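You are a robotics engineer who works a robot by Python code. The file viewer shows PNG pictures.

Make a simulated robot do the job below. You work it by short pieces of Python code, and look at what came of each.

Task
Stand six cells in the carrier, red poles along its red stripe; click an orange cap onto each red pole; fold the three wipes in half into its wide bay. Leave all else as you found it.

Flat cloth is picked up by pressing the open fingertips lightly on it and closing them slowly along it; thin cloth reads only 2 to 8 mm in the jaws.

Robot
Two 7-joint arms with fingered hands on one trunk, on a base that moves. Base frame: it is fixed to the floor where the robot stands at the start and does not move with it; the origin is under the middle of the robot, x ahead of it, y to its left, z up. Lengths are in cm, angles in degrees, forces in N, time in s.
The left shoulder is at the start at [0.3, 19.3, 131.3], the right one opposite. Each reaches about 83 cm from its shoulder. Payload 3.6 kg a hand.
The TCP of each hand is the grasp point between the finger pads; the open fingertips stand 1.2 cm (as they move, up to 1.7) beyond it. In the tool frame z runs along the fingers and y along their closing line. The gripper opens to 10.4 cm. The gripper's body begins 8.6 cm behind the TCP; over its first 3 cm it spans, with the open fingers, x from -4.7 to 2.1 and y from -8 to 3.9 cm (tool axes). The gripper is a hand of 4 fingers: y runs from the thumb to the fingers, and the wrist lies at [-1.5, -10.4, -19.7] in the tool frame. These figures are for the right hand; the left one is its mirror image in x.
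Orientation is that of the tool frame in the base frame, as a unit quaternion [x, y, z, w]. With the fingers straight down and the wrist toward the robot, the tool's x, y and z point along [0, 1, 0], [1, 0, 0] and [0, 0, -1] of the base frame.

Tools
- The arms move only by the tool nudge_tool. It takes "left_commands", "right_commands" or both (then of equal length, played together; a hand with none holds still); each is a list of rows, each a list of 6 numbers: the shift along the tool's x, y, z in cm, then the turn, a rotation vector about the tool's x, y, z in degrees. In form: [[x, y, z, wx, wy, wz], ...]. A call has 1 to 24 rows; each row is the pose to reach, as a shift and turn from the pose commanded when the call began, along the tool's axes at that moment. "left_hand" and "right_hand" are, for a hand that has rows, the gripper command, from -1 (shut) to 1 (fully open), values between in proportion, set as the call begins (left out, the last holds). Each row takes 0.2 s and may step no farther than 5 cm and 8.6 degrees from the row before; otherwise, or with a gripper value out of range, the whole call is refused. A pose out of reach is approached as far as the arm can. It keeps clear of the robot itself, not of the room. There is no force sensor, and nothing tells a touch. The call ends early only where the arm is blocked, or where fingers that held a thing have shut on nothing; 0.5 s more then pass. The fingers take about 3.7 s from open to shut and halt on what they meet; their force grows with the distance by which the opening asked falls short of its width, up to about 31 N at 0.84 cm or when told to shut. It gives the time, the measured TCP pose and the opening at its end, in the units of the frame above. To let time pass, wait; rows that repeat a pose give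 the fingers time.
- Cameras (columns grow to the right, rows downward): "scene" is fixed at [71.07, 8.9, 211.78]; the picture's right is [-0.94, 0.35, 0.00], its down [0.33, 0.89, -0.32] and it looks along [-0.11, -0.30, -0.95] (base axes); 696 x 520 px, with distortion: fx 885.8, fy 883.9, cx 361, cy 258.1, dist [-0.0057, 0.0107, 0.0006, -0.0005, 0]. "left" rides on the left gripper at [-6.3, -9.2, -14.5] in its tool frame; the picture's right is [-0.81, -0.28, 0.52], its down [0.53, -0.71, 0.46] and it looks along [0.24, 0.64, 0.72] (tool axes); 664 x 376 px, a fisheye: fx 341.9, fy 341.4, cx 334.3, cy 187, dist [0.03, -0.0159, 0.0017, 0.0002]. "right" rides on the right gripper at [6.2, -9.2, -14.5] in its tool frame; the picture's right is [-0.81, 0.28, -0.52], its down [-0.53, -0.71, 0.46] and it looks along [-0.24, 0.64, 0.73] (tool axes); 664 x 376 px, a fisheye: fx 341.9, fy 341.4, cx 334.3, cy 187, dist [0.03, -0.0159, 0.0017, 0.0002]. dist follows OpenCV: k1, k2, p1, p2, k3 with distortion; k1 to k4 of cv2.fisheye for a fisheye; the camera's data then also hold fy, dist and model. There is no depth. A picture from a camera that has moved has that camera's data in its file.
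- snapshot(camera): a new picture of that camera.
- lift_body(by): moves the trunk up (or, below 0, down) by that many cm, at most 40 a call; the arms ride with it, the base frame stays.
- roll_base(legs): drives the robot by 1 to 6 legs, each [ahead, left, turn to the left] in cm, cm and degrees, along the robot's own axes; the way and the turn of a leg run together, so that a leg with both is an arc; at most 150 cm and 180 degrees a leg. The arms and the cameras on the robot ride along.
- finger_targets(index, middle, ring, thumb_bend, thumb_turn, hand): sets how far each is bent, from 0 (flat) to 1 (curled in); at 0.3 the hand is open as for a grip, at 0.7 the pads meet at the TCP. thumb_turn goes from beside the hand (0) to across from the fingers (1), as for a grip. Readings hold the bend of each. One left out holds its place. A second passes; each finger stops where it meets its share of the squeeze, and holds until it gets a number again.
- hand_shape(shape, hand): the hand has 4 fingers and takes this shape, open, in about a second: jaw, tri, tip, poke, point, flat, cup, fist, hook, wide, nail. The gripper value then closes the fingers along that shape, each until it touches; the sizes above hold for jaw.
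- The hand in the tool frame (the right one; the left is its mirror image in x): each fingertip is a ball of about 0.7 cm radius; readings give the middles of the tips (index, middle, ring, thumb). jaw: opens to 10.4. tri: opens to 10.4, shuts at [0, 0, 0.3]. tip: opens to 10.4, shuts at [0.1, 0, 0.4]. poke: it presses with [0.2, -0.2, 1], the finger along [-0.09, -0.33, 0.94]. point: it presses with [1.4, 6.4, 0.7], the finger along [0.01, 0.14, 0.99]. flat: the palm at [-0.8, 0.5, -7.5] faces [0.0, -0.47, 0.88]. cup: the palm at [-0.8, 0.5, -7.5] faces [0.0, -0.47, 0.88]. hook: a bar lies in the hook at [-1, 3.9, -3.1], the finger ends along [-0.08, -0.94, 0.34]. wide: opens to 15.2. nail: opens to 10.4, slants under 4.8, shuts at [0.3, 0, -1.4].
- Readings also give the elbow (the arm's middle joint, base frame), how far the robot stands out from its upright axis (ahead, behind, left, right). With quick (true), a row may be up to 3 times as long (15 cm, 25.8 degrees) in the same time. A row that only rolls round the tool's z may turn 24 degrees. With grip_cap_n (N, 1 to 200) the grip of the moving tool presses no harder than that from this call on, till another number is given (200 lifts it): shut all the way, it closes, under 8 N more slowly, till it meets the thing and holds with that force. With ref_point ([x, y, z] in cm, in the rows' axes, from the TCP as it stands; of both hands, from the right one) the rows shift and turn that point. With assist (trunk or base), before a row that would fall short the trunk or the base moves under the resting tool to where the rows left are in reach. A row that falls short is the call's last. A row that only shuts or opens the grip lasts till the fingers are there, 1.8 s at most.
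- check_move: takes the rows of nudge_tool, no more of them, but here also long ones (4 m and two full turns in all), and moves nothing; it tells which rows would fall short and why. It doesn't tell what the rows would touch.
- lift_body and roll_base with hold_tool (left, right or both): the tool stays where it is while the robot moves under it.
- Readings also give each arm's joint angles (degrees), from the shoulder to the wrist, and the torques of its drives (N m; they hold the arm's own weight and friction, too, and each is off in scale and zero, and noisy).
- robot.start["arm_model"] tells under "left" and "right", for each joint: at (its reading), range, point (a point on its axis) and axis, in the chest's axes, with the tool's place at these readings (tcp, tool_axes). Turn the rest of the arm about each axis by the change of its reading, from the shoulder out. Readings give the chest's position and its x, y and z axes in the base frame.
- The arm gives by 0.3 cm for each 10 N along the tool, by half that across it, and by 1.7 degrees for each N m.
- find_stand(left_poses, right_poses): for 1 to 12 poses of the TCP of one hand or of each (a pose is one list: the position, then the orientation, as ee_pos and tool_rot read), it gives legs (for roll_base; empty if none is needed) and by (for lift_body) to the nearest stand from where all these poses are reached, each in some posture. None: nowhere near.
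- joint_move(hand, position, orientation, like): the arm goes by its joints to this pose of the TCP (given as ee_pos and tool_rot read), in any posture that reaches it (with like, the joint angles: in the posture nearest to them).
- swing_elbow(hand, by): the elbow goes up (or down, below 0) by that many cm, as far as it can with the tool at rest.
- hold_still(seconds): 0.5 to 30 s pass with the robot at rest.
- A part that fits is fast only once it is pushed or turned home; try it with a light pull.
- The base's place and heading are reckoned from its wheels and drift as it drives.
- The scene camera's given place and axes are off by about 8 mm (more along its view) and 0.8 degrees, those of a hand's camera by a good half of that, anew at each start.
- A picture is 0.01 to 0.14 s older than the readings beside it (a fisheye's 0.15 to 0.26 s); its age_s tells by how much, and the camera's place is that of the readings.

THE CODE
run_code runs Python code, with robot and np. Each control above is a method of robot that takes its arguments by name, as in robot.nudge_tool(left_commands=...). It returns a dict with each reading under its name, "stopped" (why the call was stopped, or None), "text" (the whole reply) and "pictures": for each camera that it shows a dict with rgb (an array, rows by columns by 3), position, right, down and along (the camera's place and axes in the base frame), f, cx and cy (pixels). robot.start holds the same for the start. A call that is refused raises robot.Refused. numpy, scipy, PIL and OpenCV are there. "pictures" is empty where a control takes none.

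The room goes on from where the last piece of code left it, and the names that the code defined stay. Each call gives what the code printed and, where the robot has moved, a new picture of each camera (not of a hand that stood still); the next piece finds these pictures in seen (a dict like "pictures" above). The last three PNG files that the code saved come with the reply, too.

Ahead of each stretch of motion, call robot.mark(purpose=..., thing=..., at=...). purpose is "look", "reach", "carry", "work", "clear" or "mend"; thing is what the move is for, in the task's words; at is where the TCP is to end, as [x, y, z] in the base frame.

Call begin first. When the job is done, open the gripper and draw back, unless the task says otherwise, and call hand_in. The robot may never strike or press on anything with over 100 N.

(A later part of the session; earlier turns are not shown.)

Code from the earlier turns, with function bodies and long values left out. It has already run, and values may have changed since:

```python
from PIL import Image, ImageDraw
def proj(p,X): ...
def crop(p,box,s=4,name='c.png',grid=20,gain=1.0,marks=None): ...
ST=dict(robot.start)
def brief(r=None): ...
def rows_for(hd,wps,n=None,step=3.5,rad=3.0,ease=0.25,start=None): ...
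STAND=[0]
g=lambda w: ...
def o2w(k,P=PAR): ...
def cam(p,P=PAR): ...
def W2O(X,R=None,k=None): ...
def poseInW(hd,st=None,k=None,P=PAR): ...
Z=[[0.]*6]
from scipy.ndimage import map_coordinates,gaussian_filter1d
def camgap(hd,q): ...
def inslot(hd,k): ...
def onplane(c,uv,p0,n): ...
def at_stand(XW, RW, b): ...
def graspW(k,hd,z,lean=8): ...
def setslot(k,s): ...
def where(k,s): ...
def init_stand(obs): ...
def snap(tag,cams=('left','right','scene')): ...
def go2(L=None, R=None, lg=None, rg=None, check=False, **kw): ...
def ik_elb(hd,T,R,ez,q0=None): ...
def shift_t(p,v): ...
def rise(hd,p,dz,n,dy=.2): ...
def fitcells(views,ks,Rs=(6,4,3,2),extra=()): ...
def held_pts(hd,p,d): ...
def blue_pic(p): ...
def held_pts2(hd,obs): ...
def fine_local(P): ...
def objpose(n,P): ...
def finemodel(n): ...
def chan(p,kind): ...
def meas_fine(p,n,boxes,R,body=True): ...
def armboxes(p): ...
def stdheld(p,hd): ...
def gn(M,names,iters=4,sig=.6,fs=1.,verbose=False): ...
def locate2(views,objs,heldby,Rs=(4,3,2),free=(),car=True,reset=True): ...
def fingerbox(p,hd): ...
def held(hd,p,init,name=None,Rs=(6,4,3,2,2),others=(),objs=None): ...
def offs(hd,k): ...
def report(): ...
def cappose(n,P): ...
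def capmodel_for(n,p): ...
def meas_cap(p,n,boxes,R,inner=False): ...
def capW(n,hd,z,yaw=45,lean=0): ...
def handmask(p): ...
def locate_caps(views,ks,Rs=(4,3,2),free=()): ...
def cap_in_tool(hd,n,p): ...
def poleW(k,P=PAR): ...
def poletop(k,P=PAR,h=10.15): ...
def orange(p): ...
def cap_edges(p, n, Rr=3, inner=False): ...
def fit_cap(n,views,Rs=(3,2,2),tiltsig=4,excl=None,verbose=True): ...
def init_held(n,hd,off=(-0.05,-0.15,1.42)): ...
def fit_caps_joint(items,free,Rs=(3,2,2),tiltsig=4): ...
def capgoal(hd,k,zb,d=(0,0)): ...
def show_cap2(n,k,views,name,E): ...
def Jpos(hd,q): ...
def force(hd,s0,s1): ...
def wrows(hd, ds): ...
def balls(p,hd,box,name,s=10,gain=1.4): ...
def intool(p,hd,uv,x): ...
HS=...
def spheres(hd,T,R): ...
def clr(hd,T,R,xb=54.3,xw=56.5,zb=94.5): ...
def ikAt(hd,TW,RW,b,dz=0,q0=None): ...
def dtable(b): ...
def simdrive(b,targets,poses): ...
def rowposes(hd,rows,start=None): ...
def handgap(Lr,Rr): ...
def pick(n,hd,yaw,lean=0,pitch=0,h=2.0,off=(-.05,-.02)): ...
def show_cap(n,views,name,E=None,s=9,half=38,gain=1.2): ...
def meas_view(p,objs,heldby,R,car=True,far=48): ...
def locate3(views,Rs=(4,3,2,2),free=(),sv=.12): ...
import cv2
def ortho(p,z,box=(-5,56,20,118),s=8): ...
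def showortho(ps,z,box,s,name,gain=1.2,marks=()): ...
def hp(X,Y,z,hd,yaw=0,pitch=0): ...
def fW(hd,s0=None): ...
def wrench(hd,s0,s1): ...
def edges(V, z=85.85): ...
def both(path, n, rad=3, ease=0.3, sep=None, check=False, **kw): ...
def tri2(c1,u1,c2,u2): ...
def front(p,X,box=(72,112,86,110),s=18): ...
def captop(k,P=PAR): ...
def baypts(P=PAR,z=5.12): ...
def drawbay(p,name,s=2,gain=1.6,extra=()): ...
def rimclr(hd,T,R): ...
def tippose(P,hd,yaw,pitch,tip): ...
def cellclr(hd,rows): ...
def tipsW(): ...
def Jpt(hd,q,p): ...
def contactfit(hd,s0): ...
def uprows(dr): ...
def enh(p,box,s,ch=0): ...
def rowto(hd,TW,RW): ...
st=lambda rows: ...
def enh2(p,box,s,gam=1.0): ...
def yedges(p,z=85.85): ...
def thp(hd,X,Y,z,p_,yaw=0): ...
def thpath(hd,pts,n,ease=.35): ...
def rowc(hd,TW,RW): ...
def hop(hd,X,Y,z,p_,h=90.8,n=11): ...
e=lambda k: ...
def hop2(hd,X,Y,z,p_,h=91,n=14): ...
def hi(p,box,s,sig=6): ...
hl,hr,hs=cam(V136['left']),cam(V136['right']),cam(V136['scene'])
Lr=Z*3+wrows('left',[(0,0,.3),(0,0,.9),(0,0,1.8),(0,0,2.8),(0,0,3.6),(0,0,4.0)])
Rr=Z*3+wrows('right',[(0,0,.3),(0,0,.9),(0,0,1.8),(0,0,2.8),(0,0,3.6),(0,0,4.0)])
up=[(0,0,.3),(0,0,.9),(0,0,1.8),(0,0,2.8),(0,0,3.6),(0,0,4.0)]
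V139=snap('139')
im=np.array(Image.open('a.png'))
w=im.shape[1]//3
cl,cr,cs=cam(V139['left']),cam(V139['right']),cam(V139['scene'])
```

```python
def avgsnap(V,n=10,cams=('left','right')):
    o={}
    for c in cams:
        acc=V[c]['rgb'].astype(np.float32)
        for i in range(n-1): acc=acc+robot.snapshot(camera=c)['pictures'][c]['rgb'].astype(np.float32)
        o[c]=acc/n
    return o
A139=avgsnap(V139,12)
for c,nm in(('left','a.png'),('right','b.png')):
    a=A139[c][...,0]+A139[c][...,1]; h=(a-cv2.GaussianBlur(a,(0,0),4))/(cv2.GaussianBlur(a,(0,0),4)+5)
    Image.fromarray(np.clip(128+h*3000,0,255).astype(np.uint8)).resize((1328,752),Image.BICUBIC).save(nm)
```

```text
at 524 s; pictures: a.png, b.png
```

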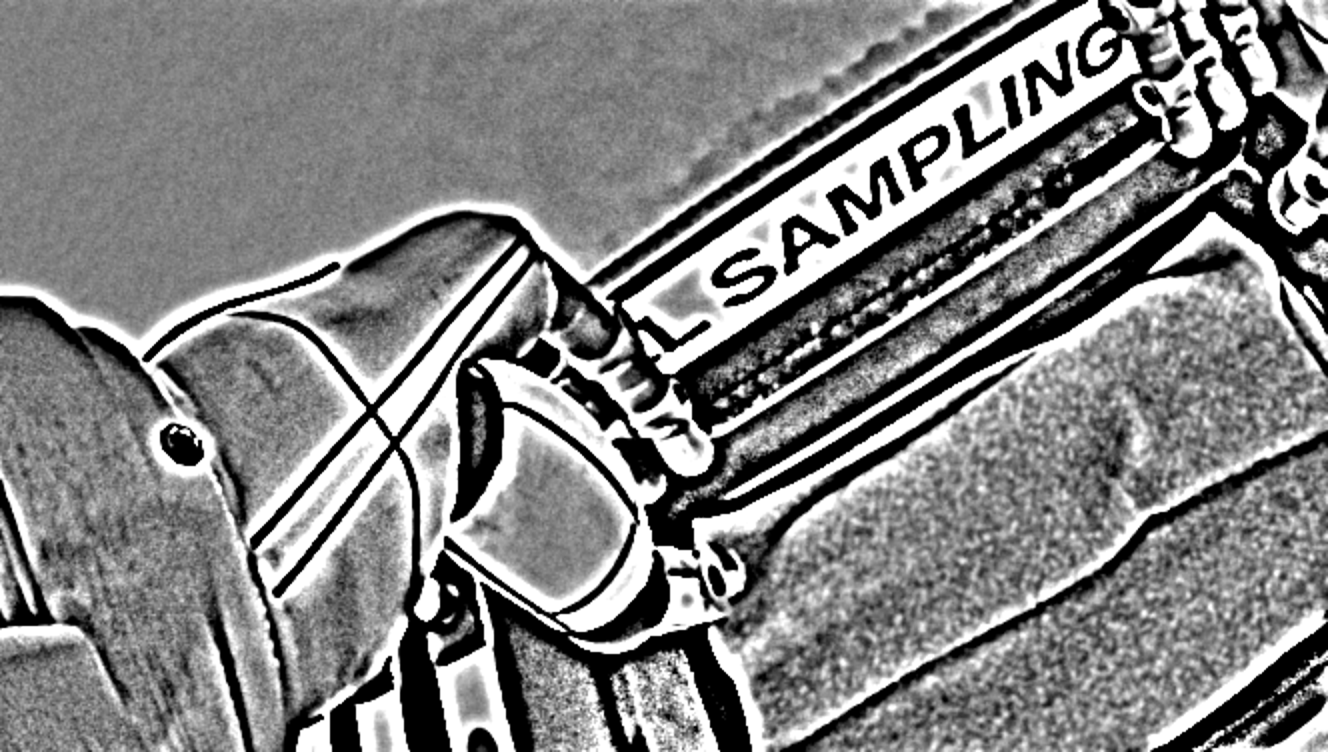

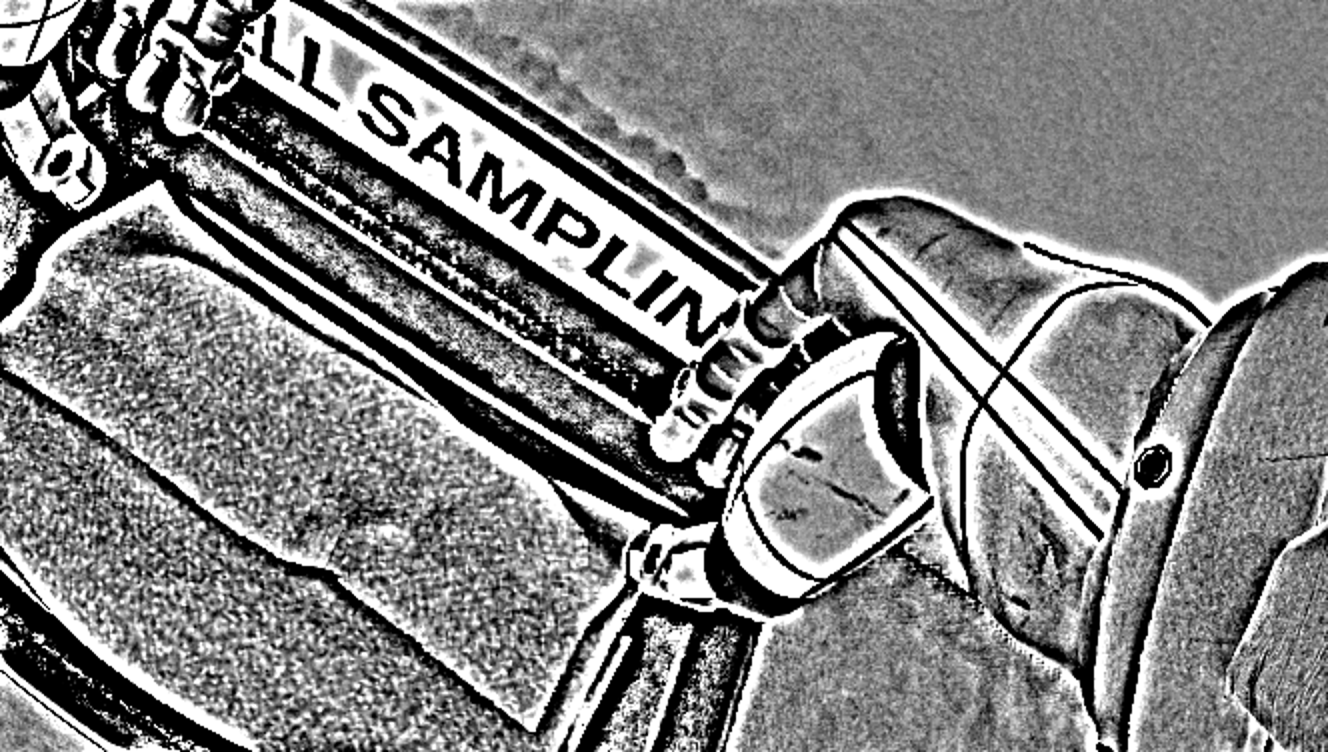

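```python
def hpf(a):
    a=a[...,0]+a[...,1]; m=cv2.GaussianBlur(a,(0,0),2.5); h=(cv2.GaussianBlur(a,(0,0),.6)-m)/(m+5); return np.clip(h,-.025,.025).astype(np.float32)
def orthoF(p,img,z,box,s,dx=0):
    x0,x1,y0,y1=box; X,Y=np.meshgrid(np.arange(x1,x0,-1/s)+dx,np.arange(y1,y0,-1/s),indexing='ij'); c=cam(p)
    uv=proj(c,np.c_[X.ravel(),Y.ravel(),np.full(X.size,z)])
    return cv2.remap(img,uv[:,0].reshape(X.shape).astype(np.float32),uv[:,1].reshape(X.shape).astype(np.float32),cv2.INTER_CUBIC)
def sweep(V,A,box=(33,51,40,70),s=14,zs=np.arange(86,93,.1),dxs=(0,),win=.55):
    hl,hr=hpf(A['left']),hpf(A['right']); S=np.full((len(zs),)+orthoF(V['left'],hl,89,box,s).shape,-1.,np.float32); sc={}
    G=lambda a: cv2.GaussianBlur(a,(0,0),win*s)
    for dx in dxs:
        Sd=[]
        for z in zs:
            a=orthoF(V['left'],hl,z,box,s); b=orthoF(V['right'],hr,z,box,s,dx); Sd.append(G(a*b)/np.sqrt(G(a*a)*G(b*b)+1e-14))
        Sd=np.array(Sd); sc[dx]=float(Sd.max(0)[int(4*s):int(14*s),int(8*s):int(22*s)].mean()); S=np.maximum(S,Sd)
    return zs[S.argmax(0)],S.max(0),sc
Zm,Q,sc=sweep(V139,A139,dxs=(-.2,-.1,0,.1,.2)); print(sc)
def showZ(Zm,Q,name,box=(33,51,40,70),s=14,thr=.35):
    im=cv2.applyColorMap(np.clip((Zm-86.5)/5*255,0,255).astype(np.uint8),cv2.COLORMAP_JET)[...,::-1].copy(); im[Q<thr]=0
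    Image.fromarray(im).resize((im.shape[1]*3,im.shape[0]*3),Image.NEAREST).save(name)
    Ys=np.arange(67,42,-2); print('X\\Y ',' '.join(f'{y:5d}' for y in Ys))
    for x in np.arange(49,34,-1):
        print(f'{x:4d} ',' '.join((f'{Zm[int((box[1]-x)*s),int((box[3]-y)*s)]:5.1f}' if Q[int((box[1]-x)*s),int((box[3]-y)*s)]>thr else '    .') for y in Ys))
showZ(Zm,Q,'a.png')
```

```text
{-0.2: 0.29833126068115234, -0.1: 0.5412366390228271, 0: 0.7338677644729614, 0.1: 0.3544148802757263, 0.2: 0.18817169964313507}
X\Y     67    65    63    61    59    57    55    53    51    49    47    45    43
  49   88.4  88.4  87.9  87.7  87.7  88.0  87.8  87.8  87.7  87.9  87.7  87.7  86.1
  48      .  88.5  90.0  90.5  90.2  90.2  90.3  88.8  88.0  88.2  89.9  88.0  89.3
  47      .  88.3  89.4  89.5  92.7  92.7  91.2  89.7  89.5  89.2  88.7  89.5     .
  46      .     .  89.8  89.9  90.0  92.9  89.8  89.7  89.7  89.3  89.3  89.1  86.3
  45      .     .  89.9  89.8  89.8  92.9  89.4  88.7  92.9  88.6  89.2  89.5     .
  44   89.8  89.8  89.7  89.6  88.6  88.3  88.3  88.4  89.0  88.3  88.3  88.7  88.1
  43   88.5  88.5  88.4  88.3  88.3  88.2  88.2  88.7  88.8  88.2  88.2  88.4  88.2
  42   88.4  88.4  88.4  88.2  88.3  88.2  88.2  89.1  88.4  88.2  88.2  88.3  88.1
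  41   88.4  88.4  88.3  88.1  88.3  88.3  88.3  89.0  88.3  88.2  88.3  88.3     .
  40   86.2  88.4  88.1  88.1  88.2  88.3  88.5  88.7  88.5  88.4  88.3  86.0     .
  39   87.4  88.5  88.4  88.4  88.4  88.7  89.0  89.1  89.0  88.8  88.6  86.2     .
  38      .     .     .  88.8  88.9  89.2  89.3  89.3  89.2  89.1  88.8     .     .
  37      .     .     .     .  89.2  89.4  89.4  89.3  89.2  89.2  89.0     .     .
  36      .     .     .     .     .  89.4  89.3  89.1  89.1  89.2     .     .     .
  35      .     .     .     .     .     .  89.0  89.0     .     .     .     .     .
at 524 s; pictures: a.png
```

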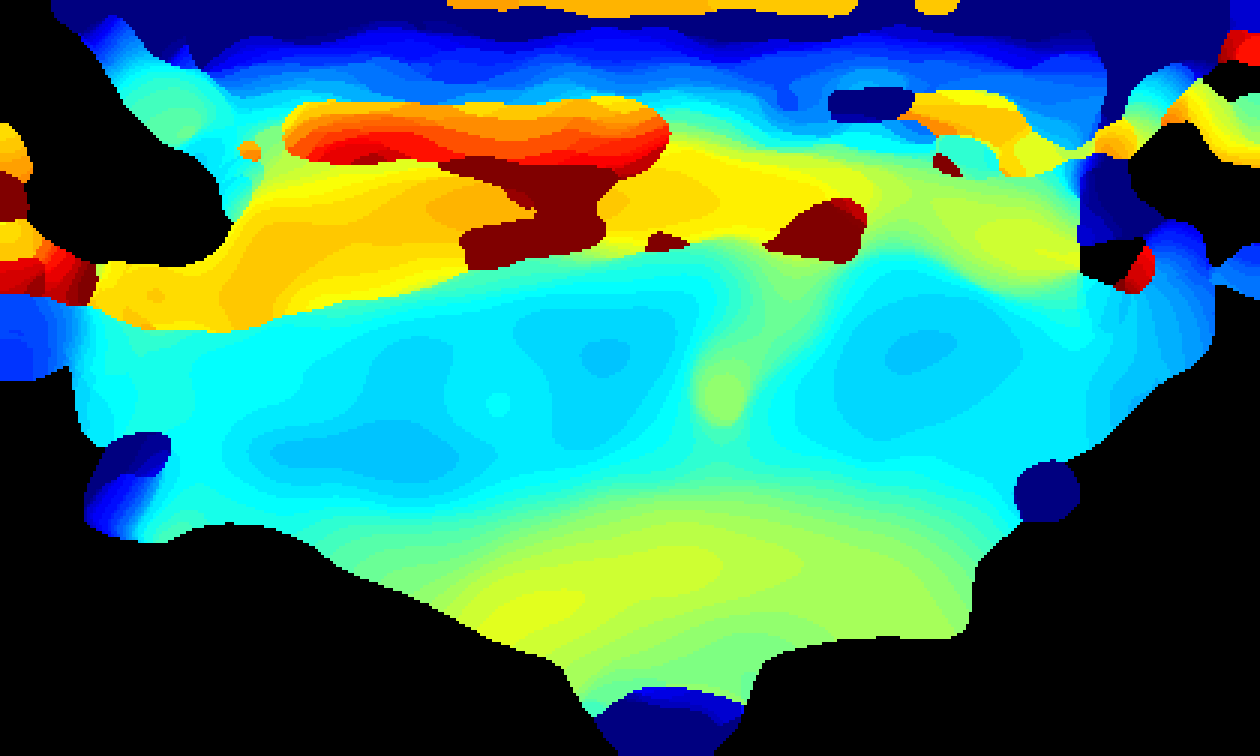

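```python
import matplotlib; matplotlib.use('Agg'); import matplotlib.pyplot as plt
def section(V,A,Y,xs=np.arange(34,50.5,.15),zs=np.arange(86,92,.05),wy=1.3,wx=.2):
    hl,hr=hpf(A['left']),hpf(A['right']); s=14; box=(33,51,Y-2*wy,Y+2*wy); out=[]
    for z in zs:
        a=orthoF(V['left'],hl,z,box,s); b=orthoF(V['right'],hr,z,box,s)
        a=a-cv2.GaussianBlur(a,(0,0),sigmaX=4,sigmaY=.01); b=b-cv2.GaussianBlur(b,(0,0),sigmaX=4,sigmaY=.01)
        w=np.exp(-.5*((np.arange(a.shape[1])-a.shape[1]/2)/(wy*s*.7))**2)
        G=lambda q: cv2.GaussianBlur((q*w).sum(1)[:,None].astype(np.float32),(0,0),sigmaX=.01,sigmaY=wx*s)[:,0]
        out.append(G(a*b)/np.sqrt(G(a*a)*G(b*b)+1e-14))
    return np.array(out)[:,::-1],zs
try:
    fig,ax=plt.subplots(5,1,figsize=(12,15))
    for a_,Y in zip(ax,(64.5,62,56,48,45.8)):
        S_,zs=section(V139,A139,Y); a_.imshow(S_,origin='lower',extent=(33,51,86,92),vmin=.2,vmax=.9,cmap='gray'); a_.set_title(f'Y={Y}'); a_.grid(alpha=.3); a_.set_xticks(range(33,52))
    plt.tight_layout(); plt.savefig('a.png',dpi=90)
except Exception as e: print(e)
# known surfaces: the label on the back board (X=54.4)
cl,cr=cam(V139['left']),cam(V139['right']); hl,hr=hpf(A139['left']),hpf(A139['right'])
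Yg,Zg=np.meshgrid(np.arange(62,48,-.07),np.arange(94,90,-.07))
res=[]
for X in np.arange(53,56,.1):
    P_=np.c_[np.full(Yg.size,X),Yg.ravel(),Zg.ravel()]; o=[]
    for c,h in((cl,hl),(cr,hr)):
        uv=proj(c,P_); o.append(cv2.remap(h,uv[:,0].reshape(Yg.shape).astype(np.float32),uv[:,1].reshape(Yg.shape).astype(np.float32),cv2.INTER_LINEAR))
    res.append((round(X,1),round(float(np.corrcoef(o[0].ravel(),o[1].ravel())[0,1]),2)))
print(res)
```

```text
Traceback (most recent call last):
  File "code247", line 2, in <module>
    import matplotlib; matplotlib.use('Agg'); import matplotlib.pyplot as plt
    ^^^^^^^^^^^^^^^^^
ModuleNotFoundError: No module named 'matplotlib'
at 524 s; pictures: none, as the robot has not moved
```

```python
def section(V,A,Y,zs=np.arange(86,92,1/14),wy=1.3,wx=.2,xr=(33,51)):
    hl,hr=hpf(A['left']),hpf(A['right']); s=14; box=(xr[0],xr[1],Y-2*wy,Y+2*wy); out=[]
    for z in zs:
        a=orthoF(V['left'],hl,z,box,s); b=orthoF(V['right'],hr,z,box,s)
        a=a-cv2.blur(a,(11,1)); b=b-cv2.blur(b,(11,1))
        w=np.exp(-.5*((np.arange(a.shape[1])-a.shape[1]/2)/(wy*s*.7))**2)
        G=lambda q: gaussian_filter1d((q*w).sum(1),wx*s)
        out.append(G(a*b)/np.sqrt(G(a*a)*G(b*b)+1e-14))
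    return np.array(out)[::-1,::-1]
from scipy.ndimage import gaussian_filter1d
def showsec(V,A,Ys,name,zr=(86,92),xr=(33,51),k=4):
    ims=[]; zs=np.arange(zr[0],zr[1],1/14)
    for Y in Ys:
        S_=section(V,A,Y,zs,xr=xr); I=Image.fromarray((np.clip((S_-.2)/.7,0,1)*255).astype(np.uint8)).convert('RGB'); I=I.resize((I.width*k,I.height*k),Image.BICUBIC); d=ImageDraw.Draw(I)
        for x in range(xr[0],xr[1]+1):
            d.text(((x-xr[0])*14*k-5,I.height-12),str(x),fill=(255,255,0))
            for z in range(zr[0],zr[1]+1): u,v=(x-xr[0])*14*k,I.height-(z-zr[0])*14*k; d.ellipse([u-1.5,v-1.5,u+1.5,v+1.5],fill=(0,255,255))
        for z in range(zr[0],zr[1]+1): d.text((4,I.height-(z-zr[0])*14*k-5),str(z),fill=(255,255,0))
        d.text((40,4),f'Y={Y}',fill=(255,0,0)); ims.append(np.array(I))
    Image.fromarray(np.vstack(ims)).save(name)
showsec(V139,A139,(64.3,62,56,48,45.8),'a.png')
cl,cr=cam(V139['left']),cam(V139['right']); hl,hr=hpf(A139['left']),hpf(A139['right'])
Yg,Zg=np.meshgrid(np.arange(62,48,-.07),np.arange(94,90,-.07))
res=[]
for X in np.arange(53,56,.1):
    P_=np.c_[np.full(Yg.size,X),Yg.ravel(),Zg.ravel()]; o=[]
    for c,h in((cl,hl),(cr,hr)):
        uv=proj(c,P_); o.append(cv2.remap(h,uv[:,0].reshape(Yg.shape).astype(np.float32),uv[:,1].reshape(Yg.shape).astype(np.float32),cv2.INTER_LINEAR))
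    res.append((round(float(X),1),round(float(np.corrcoef(o[0].ravel(),o[1].ravel())[0,1]),2)))
print(res)
```

```text
[(53.0, 0.48), (53.1, 0.47), (53.2, 0.46), (53.3, 0.45), (53.4, 0.46), (53.5, 0.49), (53.6, 0.52), (53.7, 0.57), (53.8, 0.62), (53.9, 0.66), (54.0, 0.71), (54.1, 0.77), (54.2, 0.82), (54.3, 0.88), (54.4, 0.93), (54.5, 0.94), (54.6, 0.92), (54.7, 0.86), (54.8, 0.79), (54.9, 0.71), (55.0, 0.63), (55.1, 0.54), (55.2, 0.46), (55.3, 0.4), (55.4, 0.35), (55.5, 0.32), (55.6, 0.3), (55.7, 0.29), (55.8, 0.29), (55.9, 0.3)]
at 524 s; pictures: a.png
```

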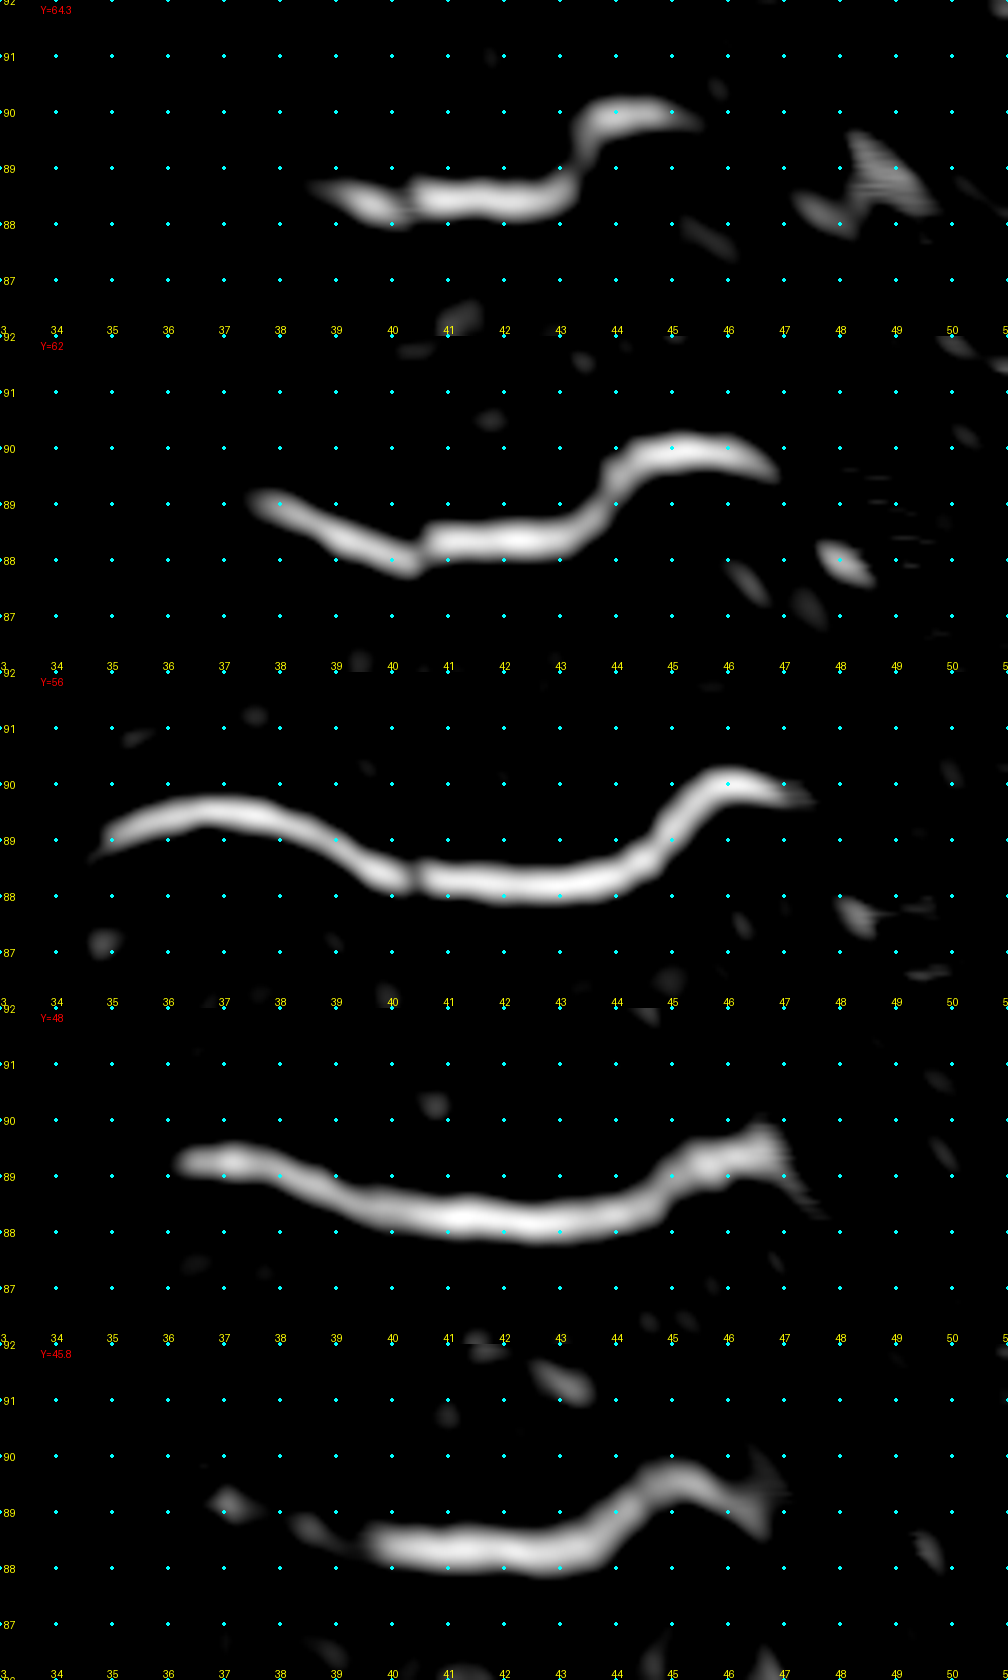

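```python
TIP={'right':np.array([-.25,5.9,.35]),'left':np.array([.25,5.9,.35])}   # midway between index and middle tip, jaw open
PT=4; YW={'left':-3,'right':3}
tgt={'left':(41.7,64.4,90.1),'right':(41.0,46.3,90.0)}
RW_={}
for hd in('left','right'):
    T,R=tippose(tgt[hd],hd,YW[hd],PT,TIP[hd]); print(hd,T.round(2),rimclr(hd,T,R),clr(hd,T,R))
    RW_[hd]=rows_for(hd,[W2O(T+[1.2,0,4.2],R),W2O(T,R)],17,rad=3,ease=.3)
print(handgap(RW_['left'],RW_['right'])); print(go2(RW_['left'],RW_['right'],check=True))
for hd in('left','right'):
    Rm,t=o2w(STAND[0]); print([ (Rm@p+t).round(1).tolist() for p,R in rowposes(hd,RW_[hd])][::2])
```

```text
left [35.83 64.46 90.86] (np.float64(-0.85), 17, np.float64(2.22)) (np.float64(12.23), 6, np.float64(14.43), np.float64(3.82))
right [35.13 46.24 90.76] (np.float64(-0.57), 17, np.float64(18.21)) (np.float64(12.93), 6, np.float64(15.13), np.float64(3.72))
[1.1 1.1 1.2 1.2 1.3 1.4 1.4 1.5 1.6 1.7 1.7 1.7 1.7 1.7 1.7 1.7 1.7]
17 rows: every row is in reach
True
[[46.1, 63.9, 95.6], [45.2, 64.0, 95.5], [43.3, 64.1, 95.4], [41.1, 64.2, 95.3], [39.0, 64.3, 95.1], [37.4, 64.4, 94.2], [36.4, 64.5, 92.8], [36.0, 64.5, 91.4], [35.8, 64.5, 90.9]]
[[45.8, 45.3, 95.6], [44.8, 45.4, 95.5], [42.9, 45.6, 95.4], [40.7, 45.8, 95.3], [38.5, 46.0, 95.0], [36.8, 46.2, 94.2], [35.7, 46.2, 92.7], [35.3, 46.2, 91.3], [35.1, 46.2, 90.8]]
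at 524 s; pictures: scene
```

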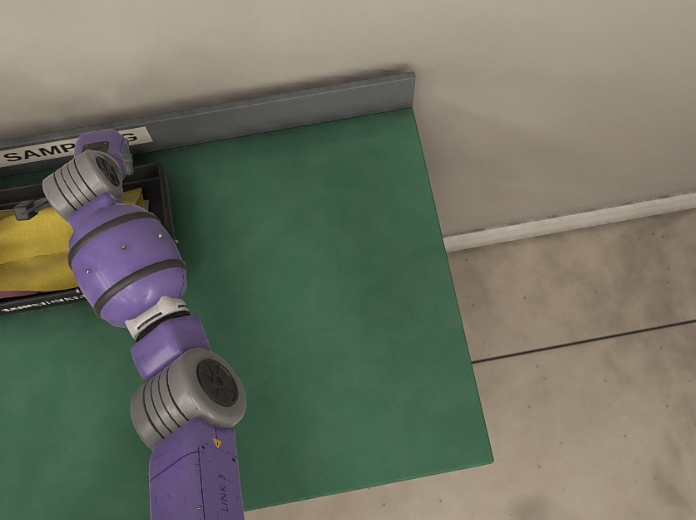

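```python
print(HS[15:20])
robot.mark(purpose='reach',thing='yellow wipe',at=W2O([35.5,55.3,90.8]).round(1).tolist())
r=go2(RW_['left'],RW_['right'],lg=1,rg=1)
S0=dict(ST); brief(); tipsW()
V140=snap('140'); A140=avgsnap(V140,10)
crop(V140['left'],(0,0,664,376),2,'a.png',gain=1.4)
crop(V140['right'],(0,0,664,376),2,'b.png',gain=1.4)
showsec(V140,A140,(65,62,56,48,45.8),'c.png')
```

```text
[[ -3.2    2.4  -10.     1.5 ]
 [ -3.2   -3.   -11.5    1.5 ]
 [  0.    -2.5    0.3    0.85]
 [  0.    -3.5   -1.5    1.  ]
 [  0.3   -4.5   -6.     2.  ]]
t 527.7 stopped None base [105.33, 12.16, -101.2] out [63.0, 26.0, 32.0, 33.0] chest [105.61, 13.58, 131.57] trunk [-53.7, 0.0]
  left [104.17, -43.67, 90.79] [0.992, -0.124, 0.003, -0.034] w 9.72 q [42.6, 13.4, -34.7, 77.9, 14.8, -72.1, 28.0] elb [125.8, -12.7, 107.8]
  right [86.42, -39.5, 90.76] [0.997, -0.072, 0.003, -0.035] w 9.76 q [43.1, 14.2, -38.1, 79.3, 15.2, -72.8, 31.7] elb [76.7, -3.2, 108.0]
left [35.83 64.47 90.79] w 9.72 F [0. 0. 0.] [[41.68, 63.55, 90.1], [41.72, 65.18, 89.99], [41.99, 66.94, 90.24], [29.91, 64.78, 91.03]]
right [35.18 46.25 90.76] w 9.76 F [0. 0. 0.] [[40.79, 47.15, 90.06], [41.08, 45.43, 89.99], [41.26, 43.75, 90.42], [29.29, 45.91, 90.93]]
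at 539 s; pictures: scene, right, left, a.png, b.png, c.png
```

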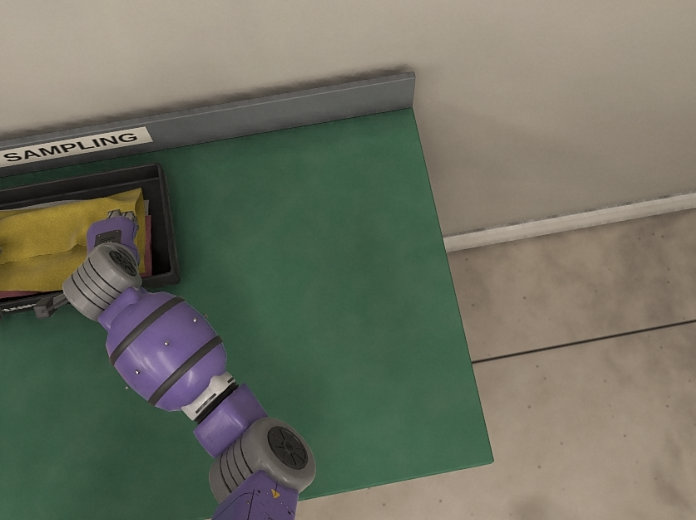

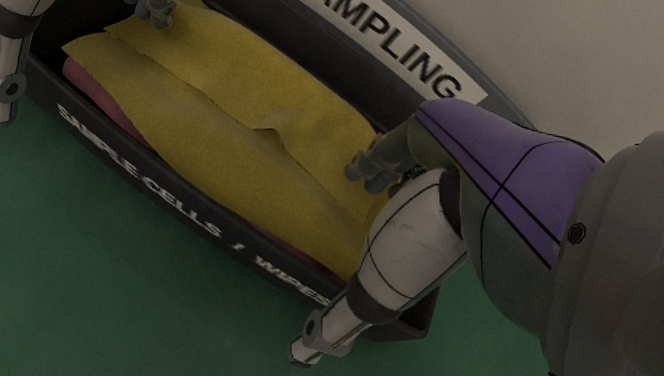

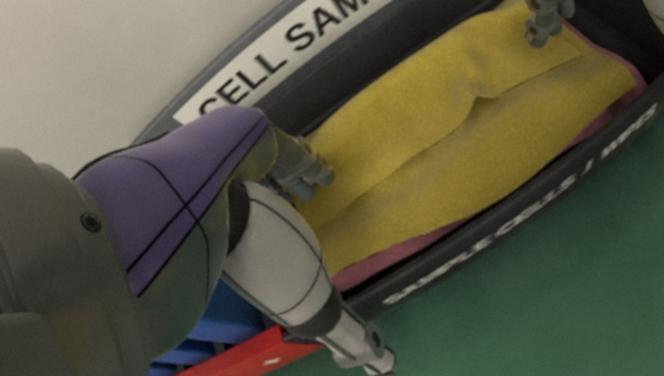

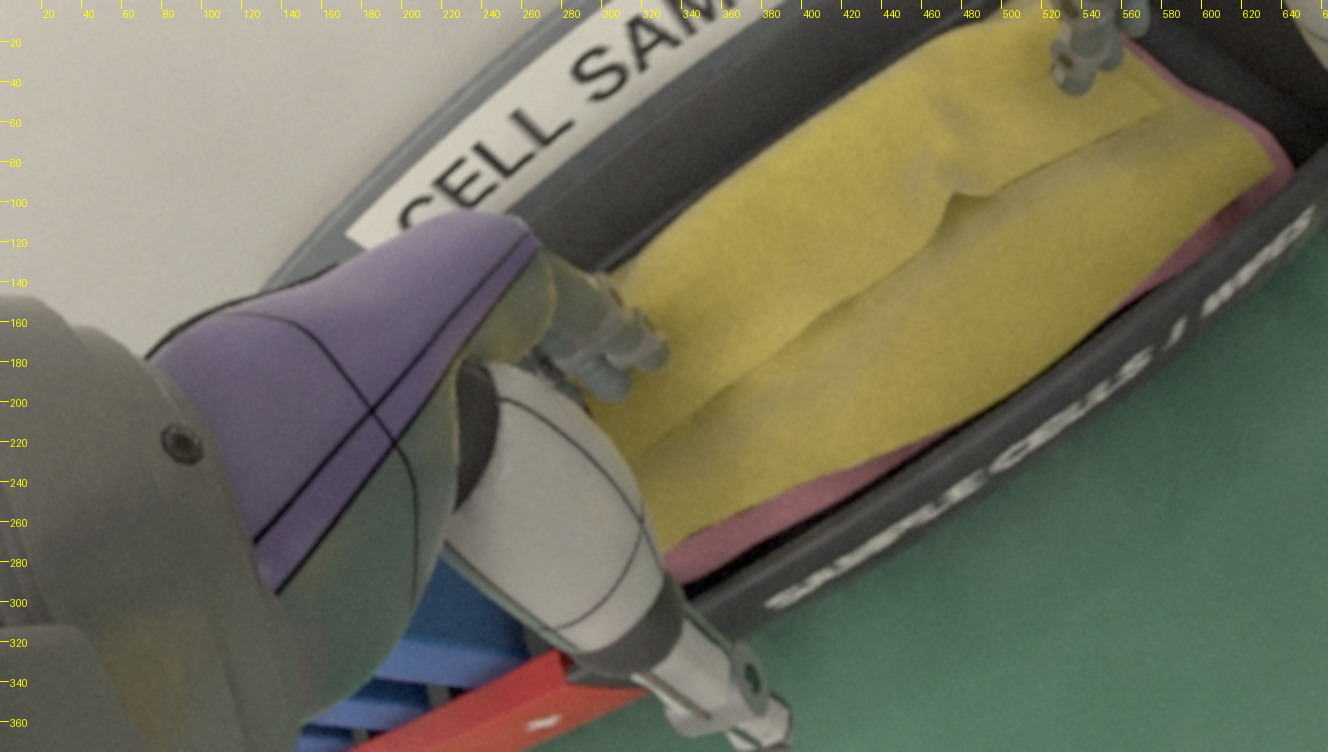

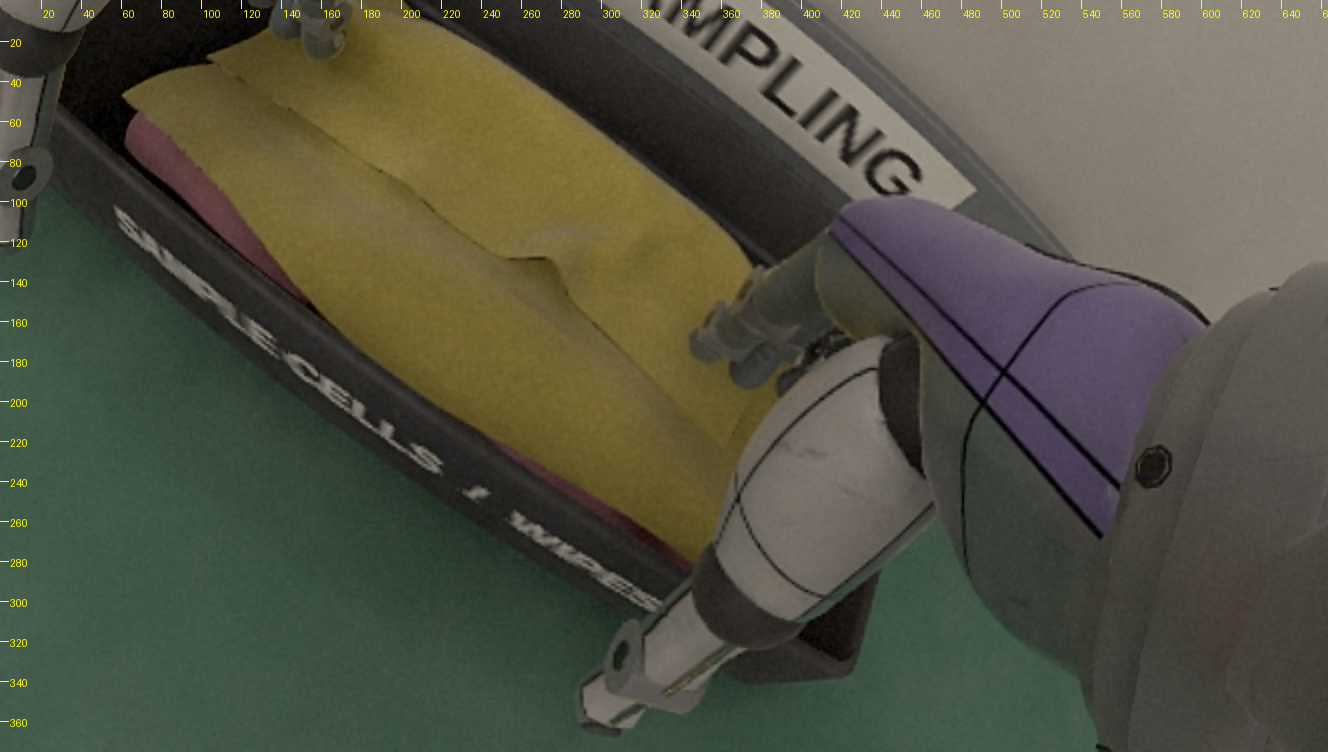

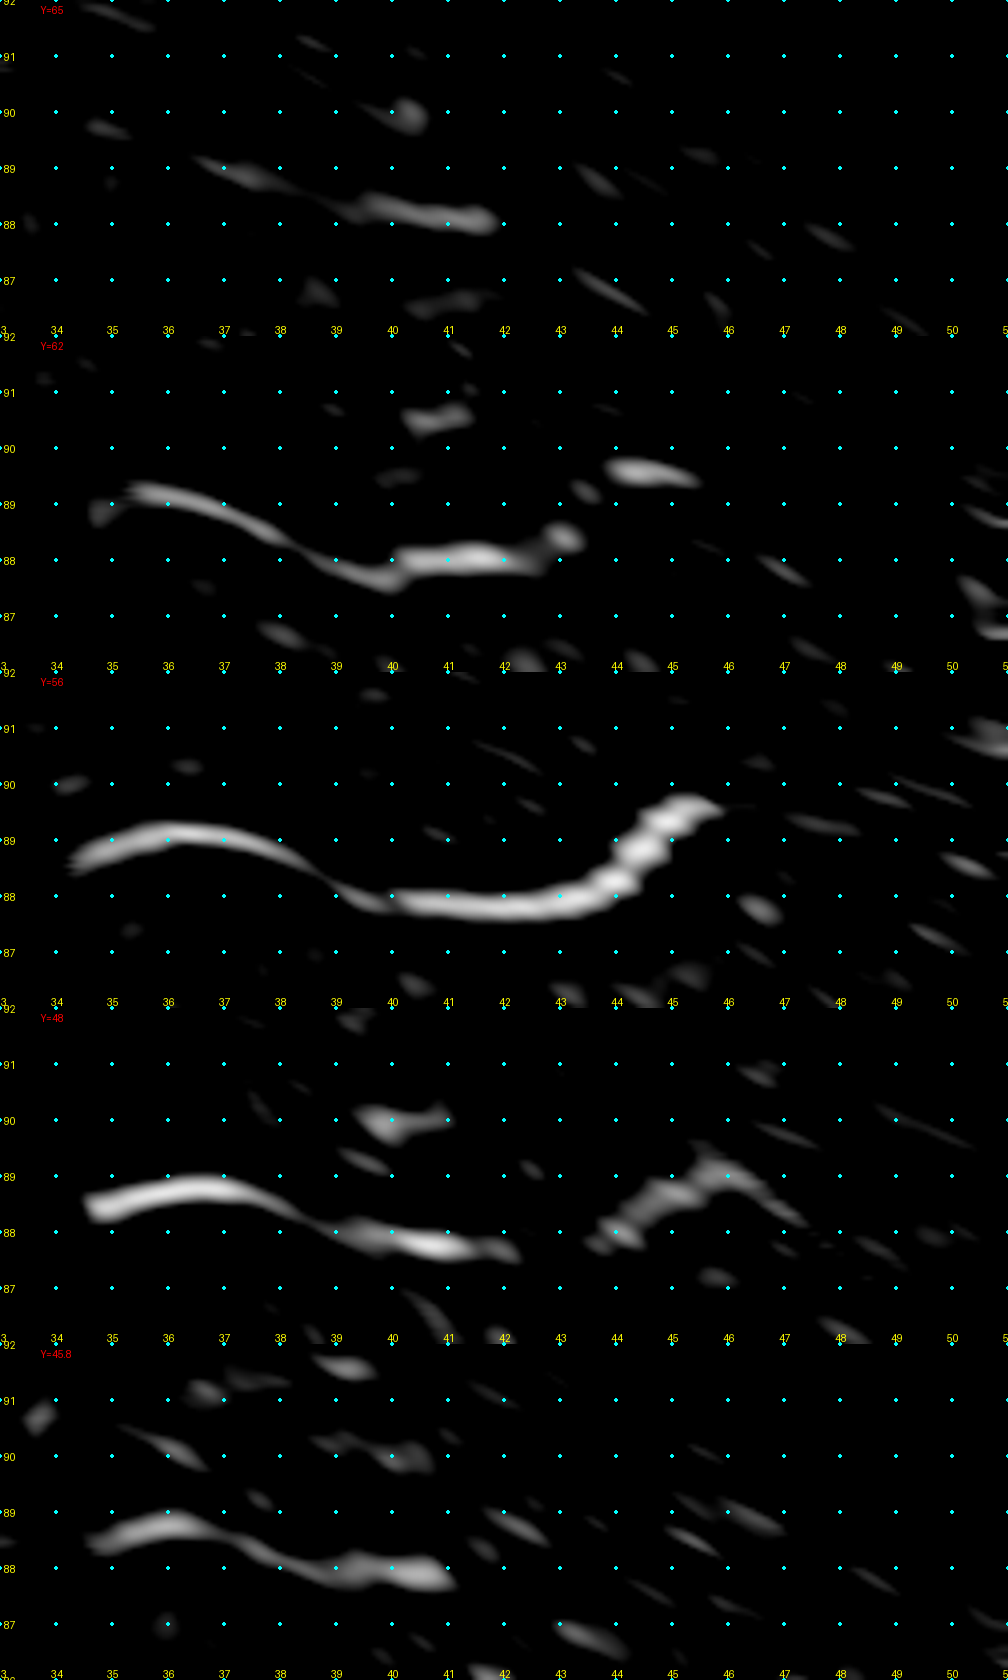

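```python
def tipmarks(V,c):
    pts=[]
    for hd in('left','right'):
        T,R=poseInW(hd,V[c]['st']); pts+=list(T+np.array(V[c]['st'][hd+'_fingertips'])@R.T)
    return np.array(pts)
def tipcrop(V,A,c,box,s=8):
    p=dict(V[c]); p['rgb']=np.clip(A[c],0,255).astype(np.uint8); I=crop(p,box,s,'t.png',gain=1.6); d=ImageDraw.Draw(I); cc=cam(V[c])
    for P_ in tipmarks(V,c):
        v=P_-cc['position']; v/=np.linalg.norm(v); a=np.cross(v,[0,0,1.]); a/=np.linalg.norm(a); b=np.cross(v,a)
        for t in np.linspace(0,2*np.pi,24):
            u,w=proj(cc,[P_+.7*(a*np.cos(t)+b*np.sin(t))])[0]; X,Y=(u-box[0]+.5)*s,(w-box[1]+.5)*s; d.ellipse([X-1.5,Y-1.5,X+1.5,Y+1.5],fill=(255,0,0))
    return np.array(I)
Image.fromarray(np.vstack([np.hstack([tipcrop(V140,A140,'left',(270,140,350,220)),tipcrop(V140,A140,'left',(505,0,585,80))]),np.hstack([tipcrop(V140,A140,'right',(115,0,195,80)),tipcrop(V140,A140,'right',(330,135,410,215))])])).save('a.png')
drawbay(V140['left'],'b.png'); drawbay(V140['right'],'c.png',gain=2.0)
print(cam(V140['left'])['position'],cam(V140['right'])['position'])
```

```text
[ 27.61  58.7  105.98] [ 26.25  52.31 105.86]
at 539 s; pictures: a.png, b.png, c.png
```

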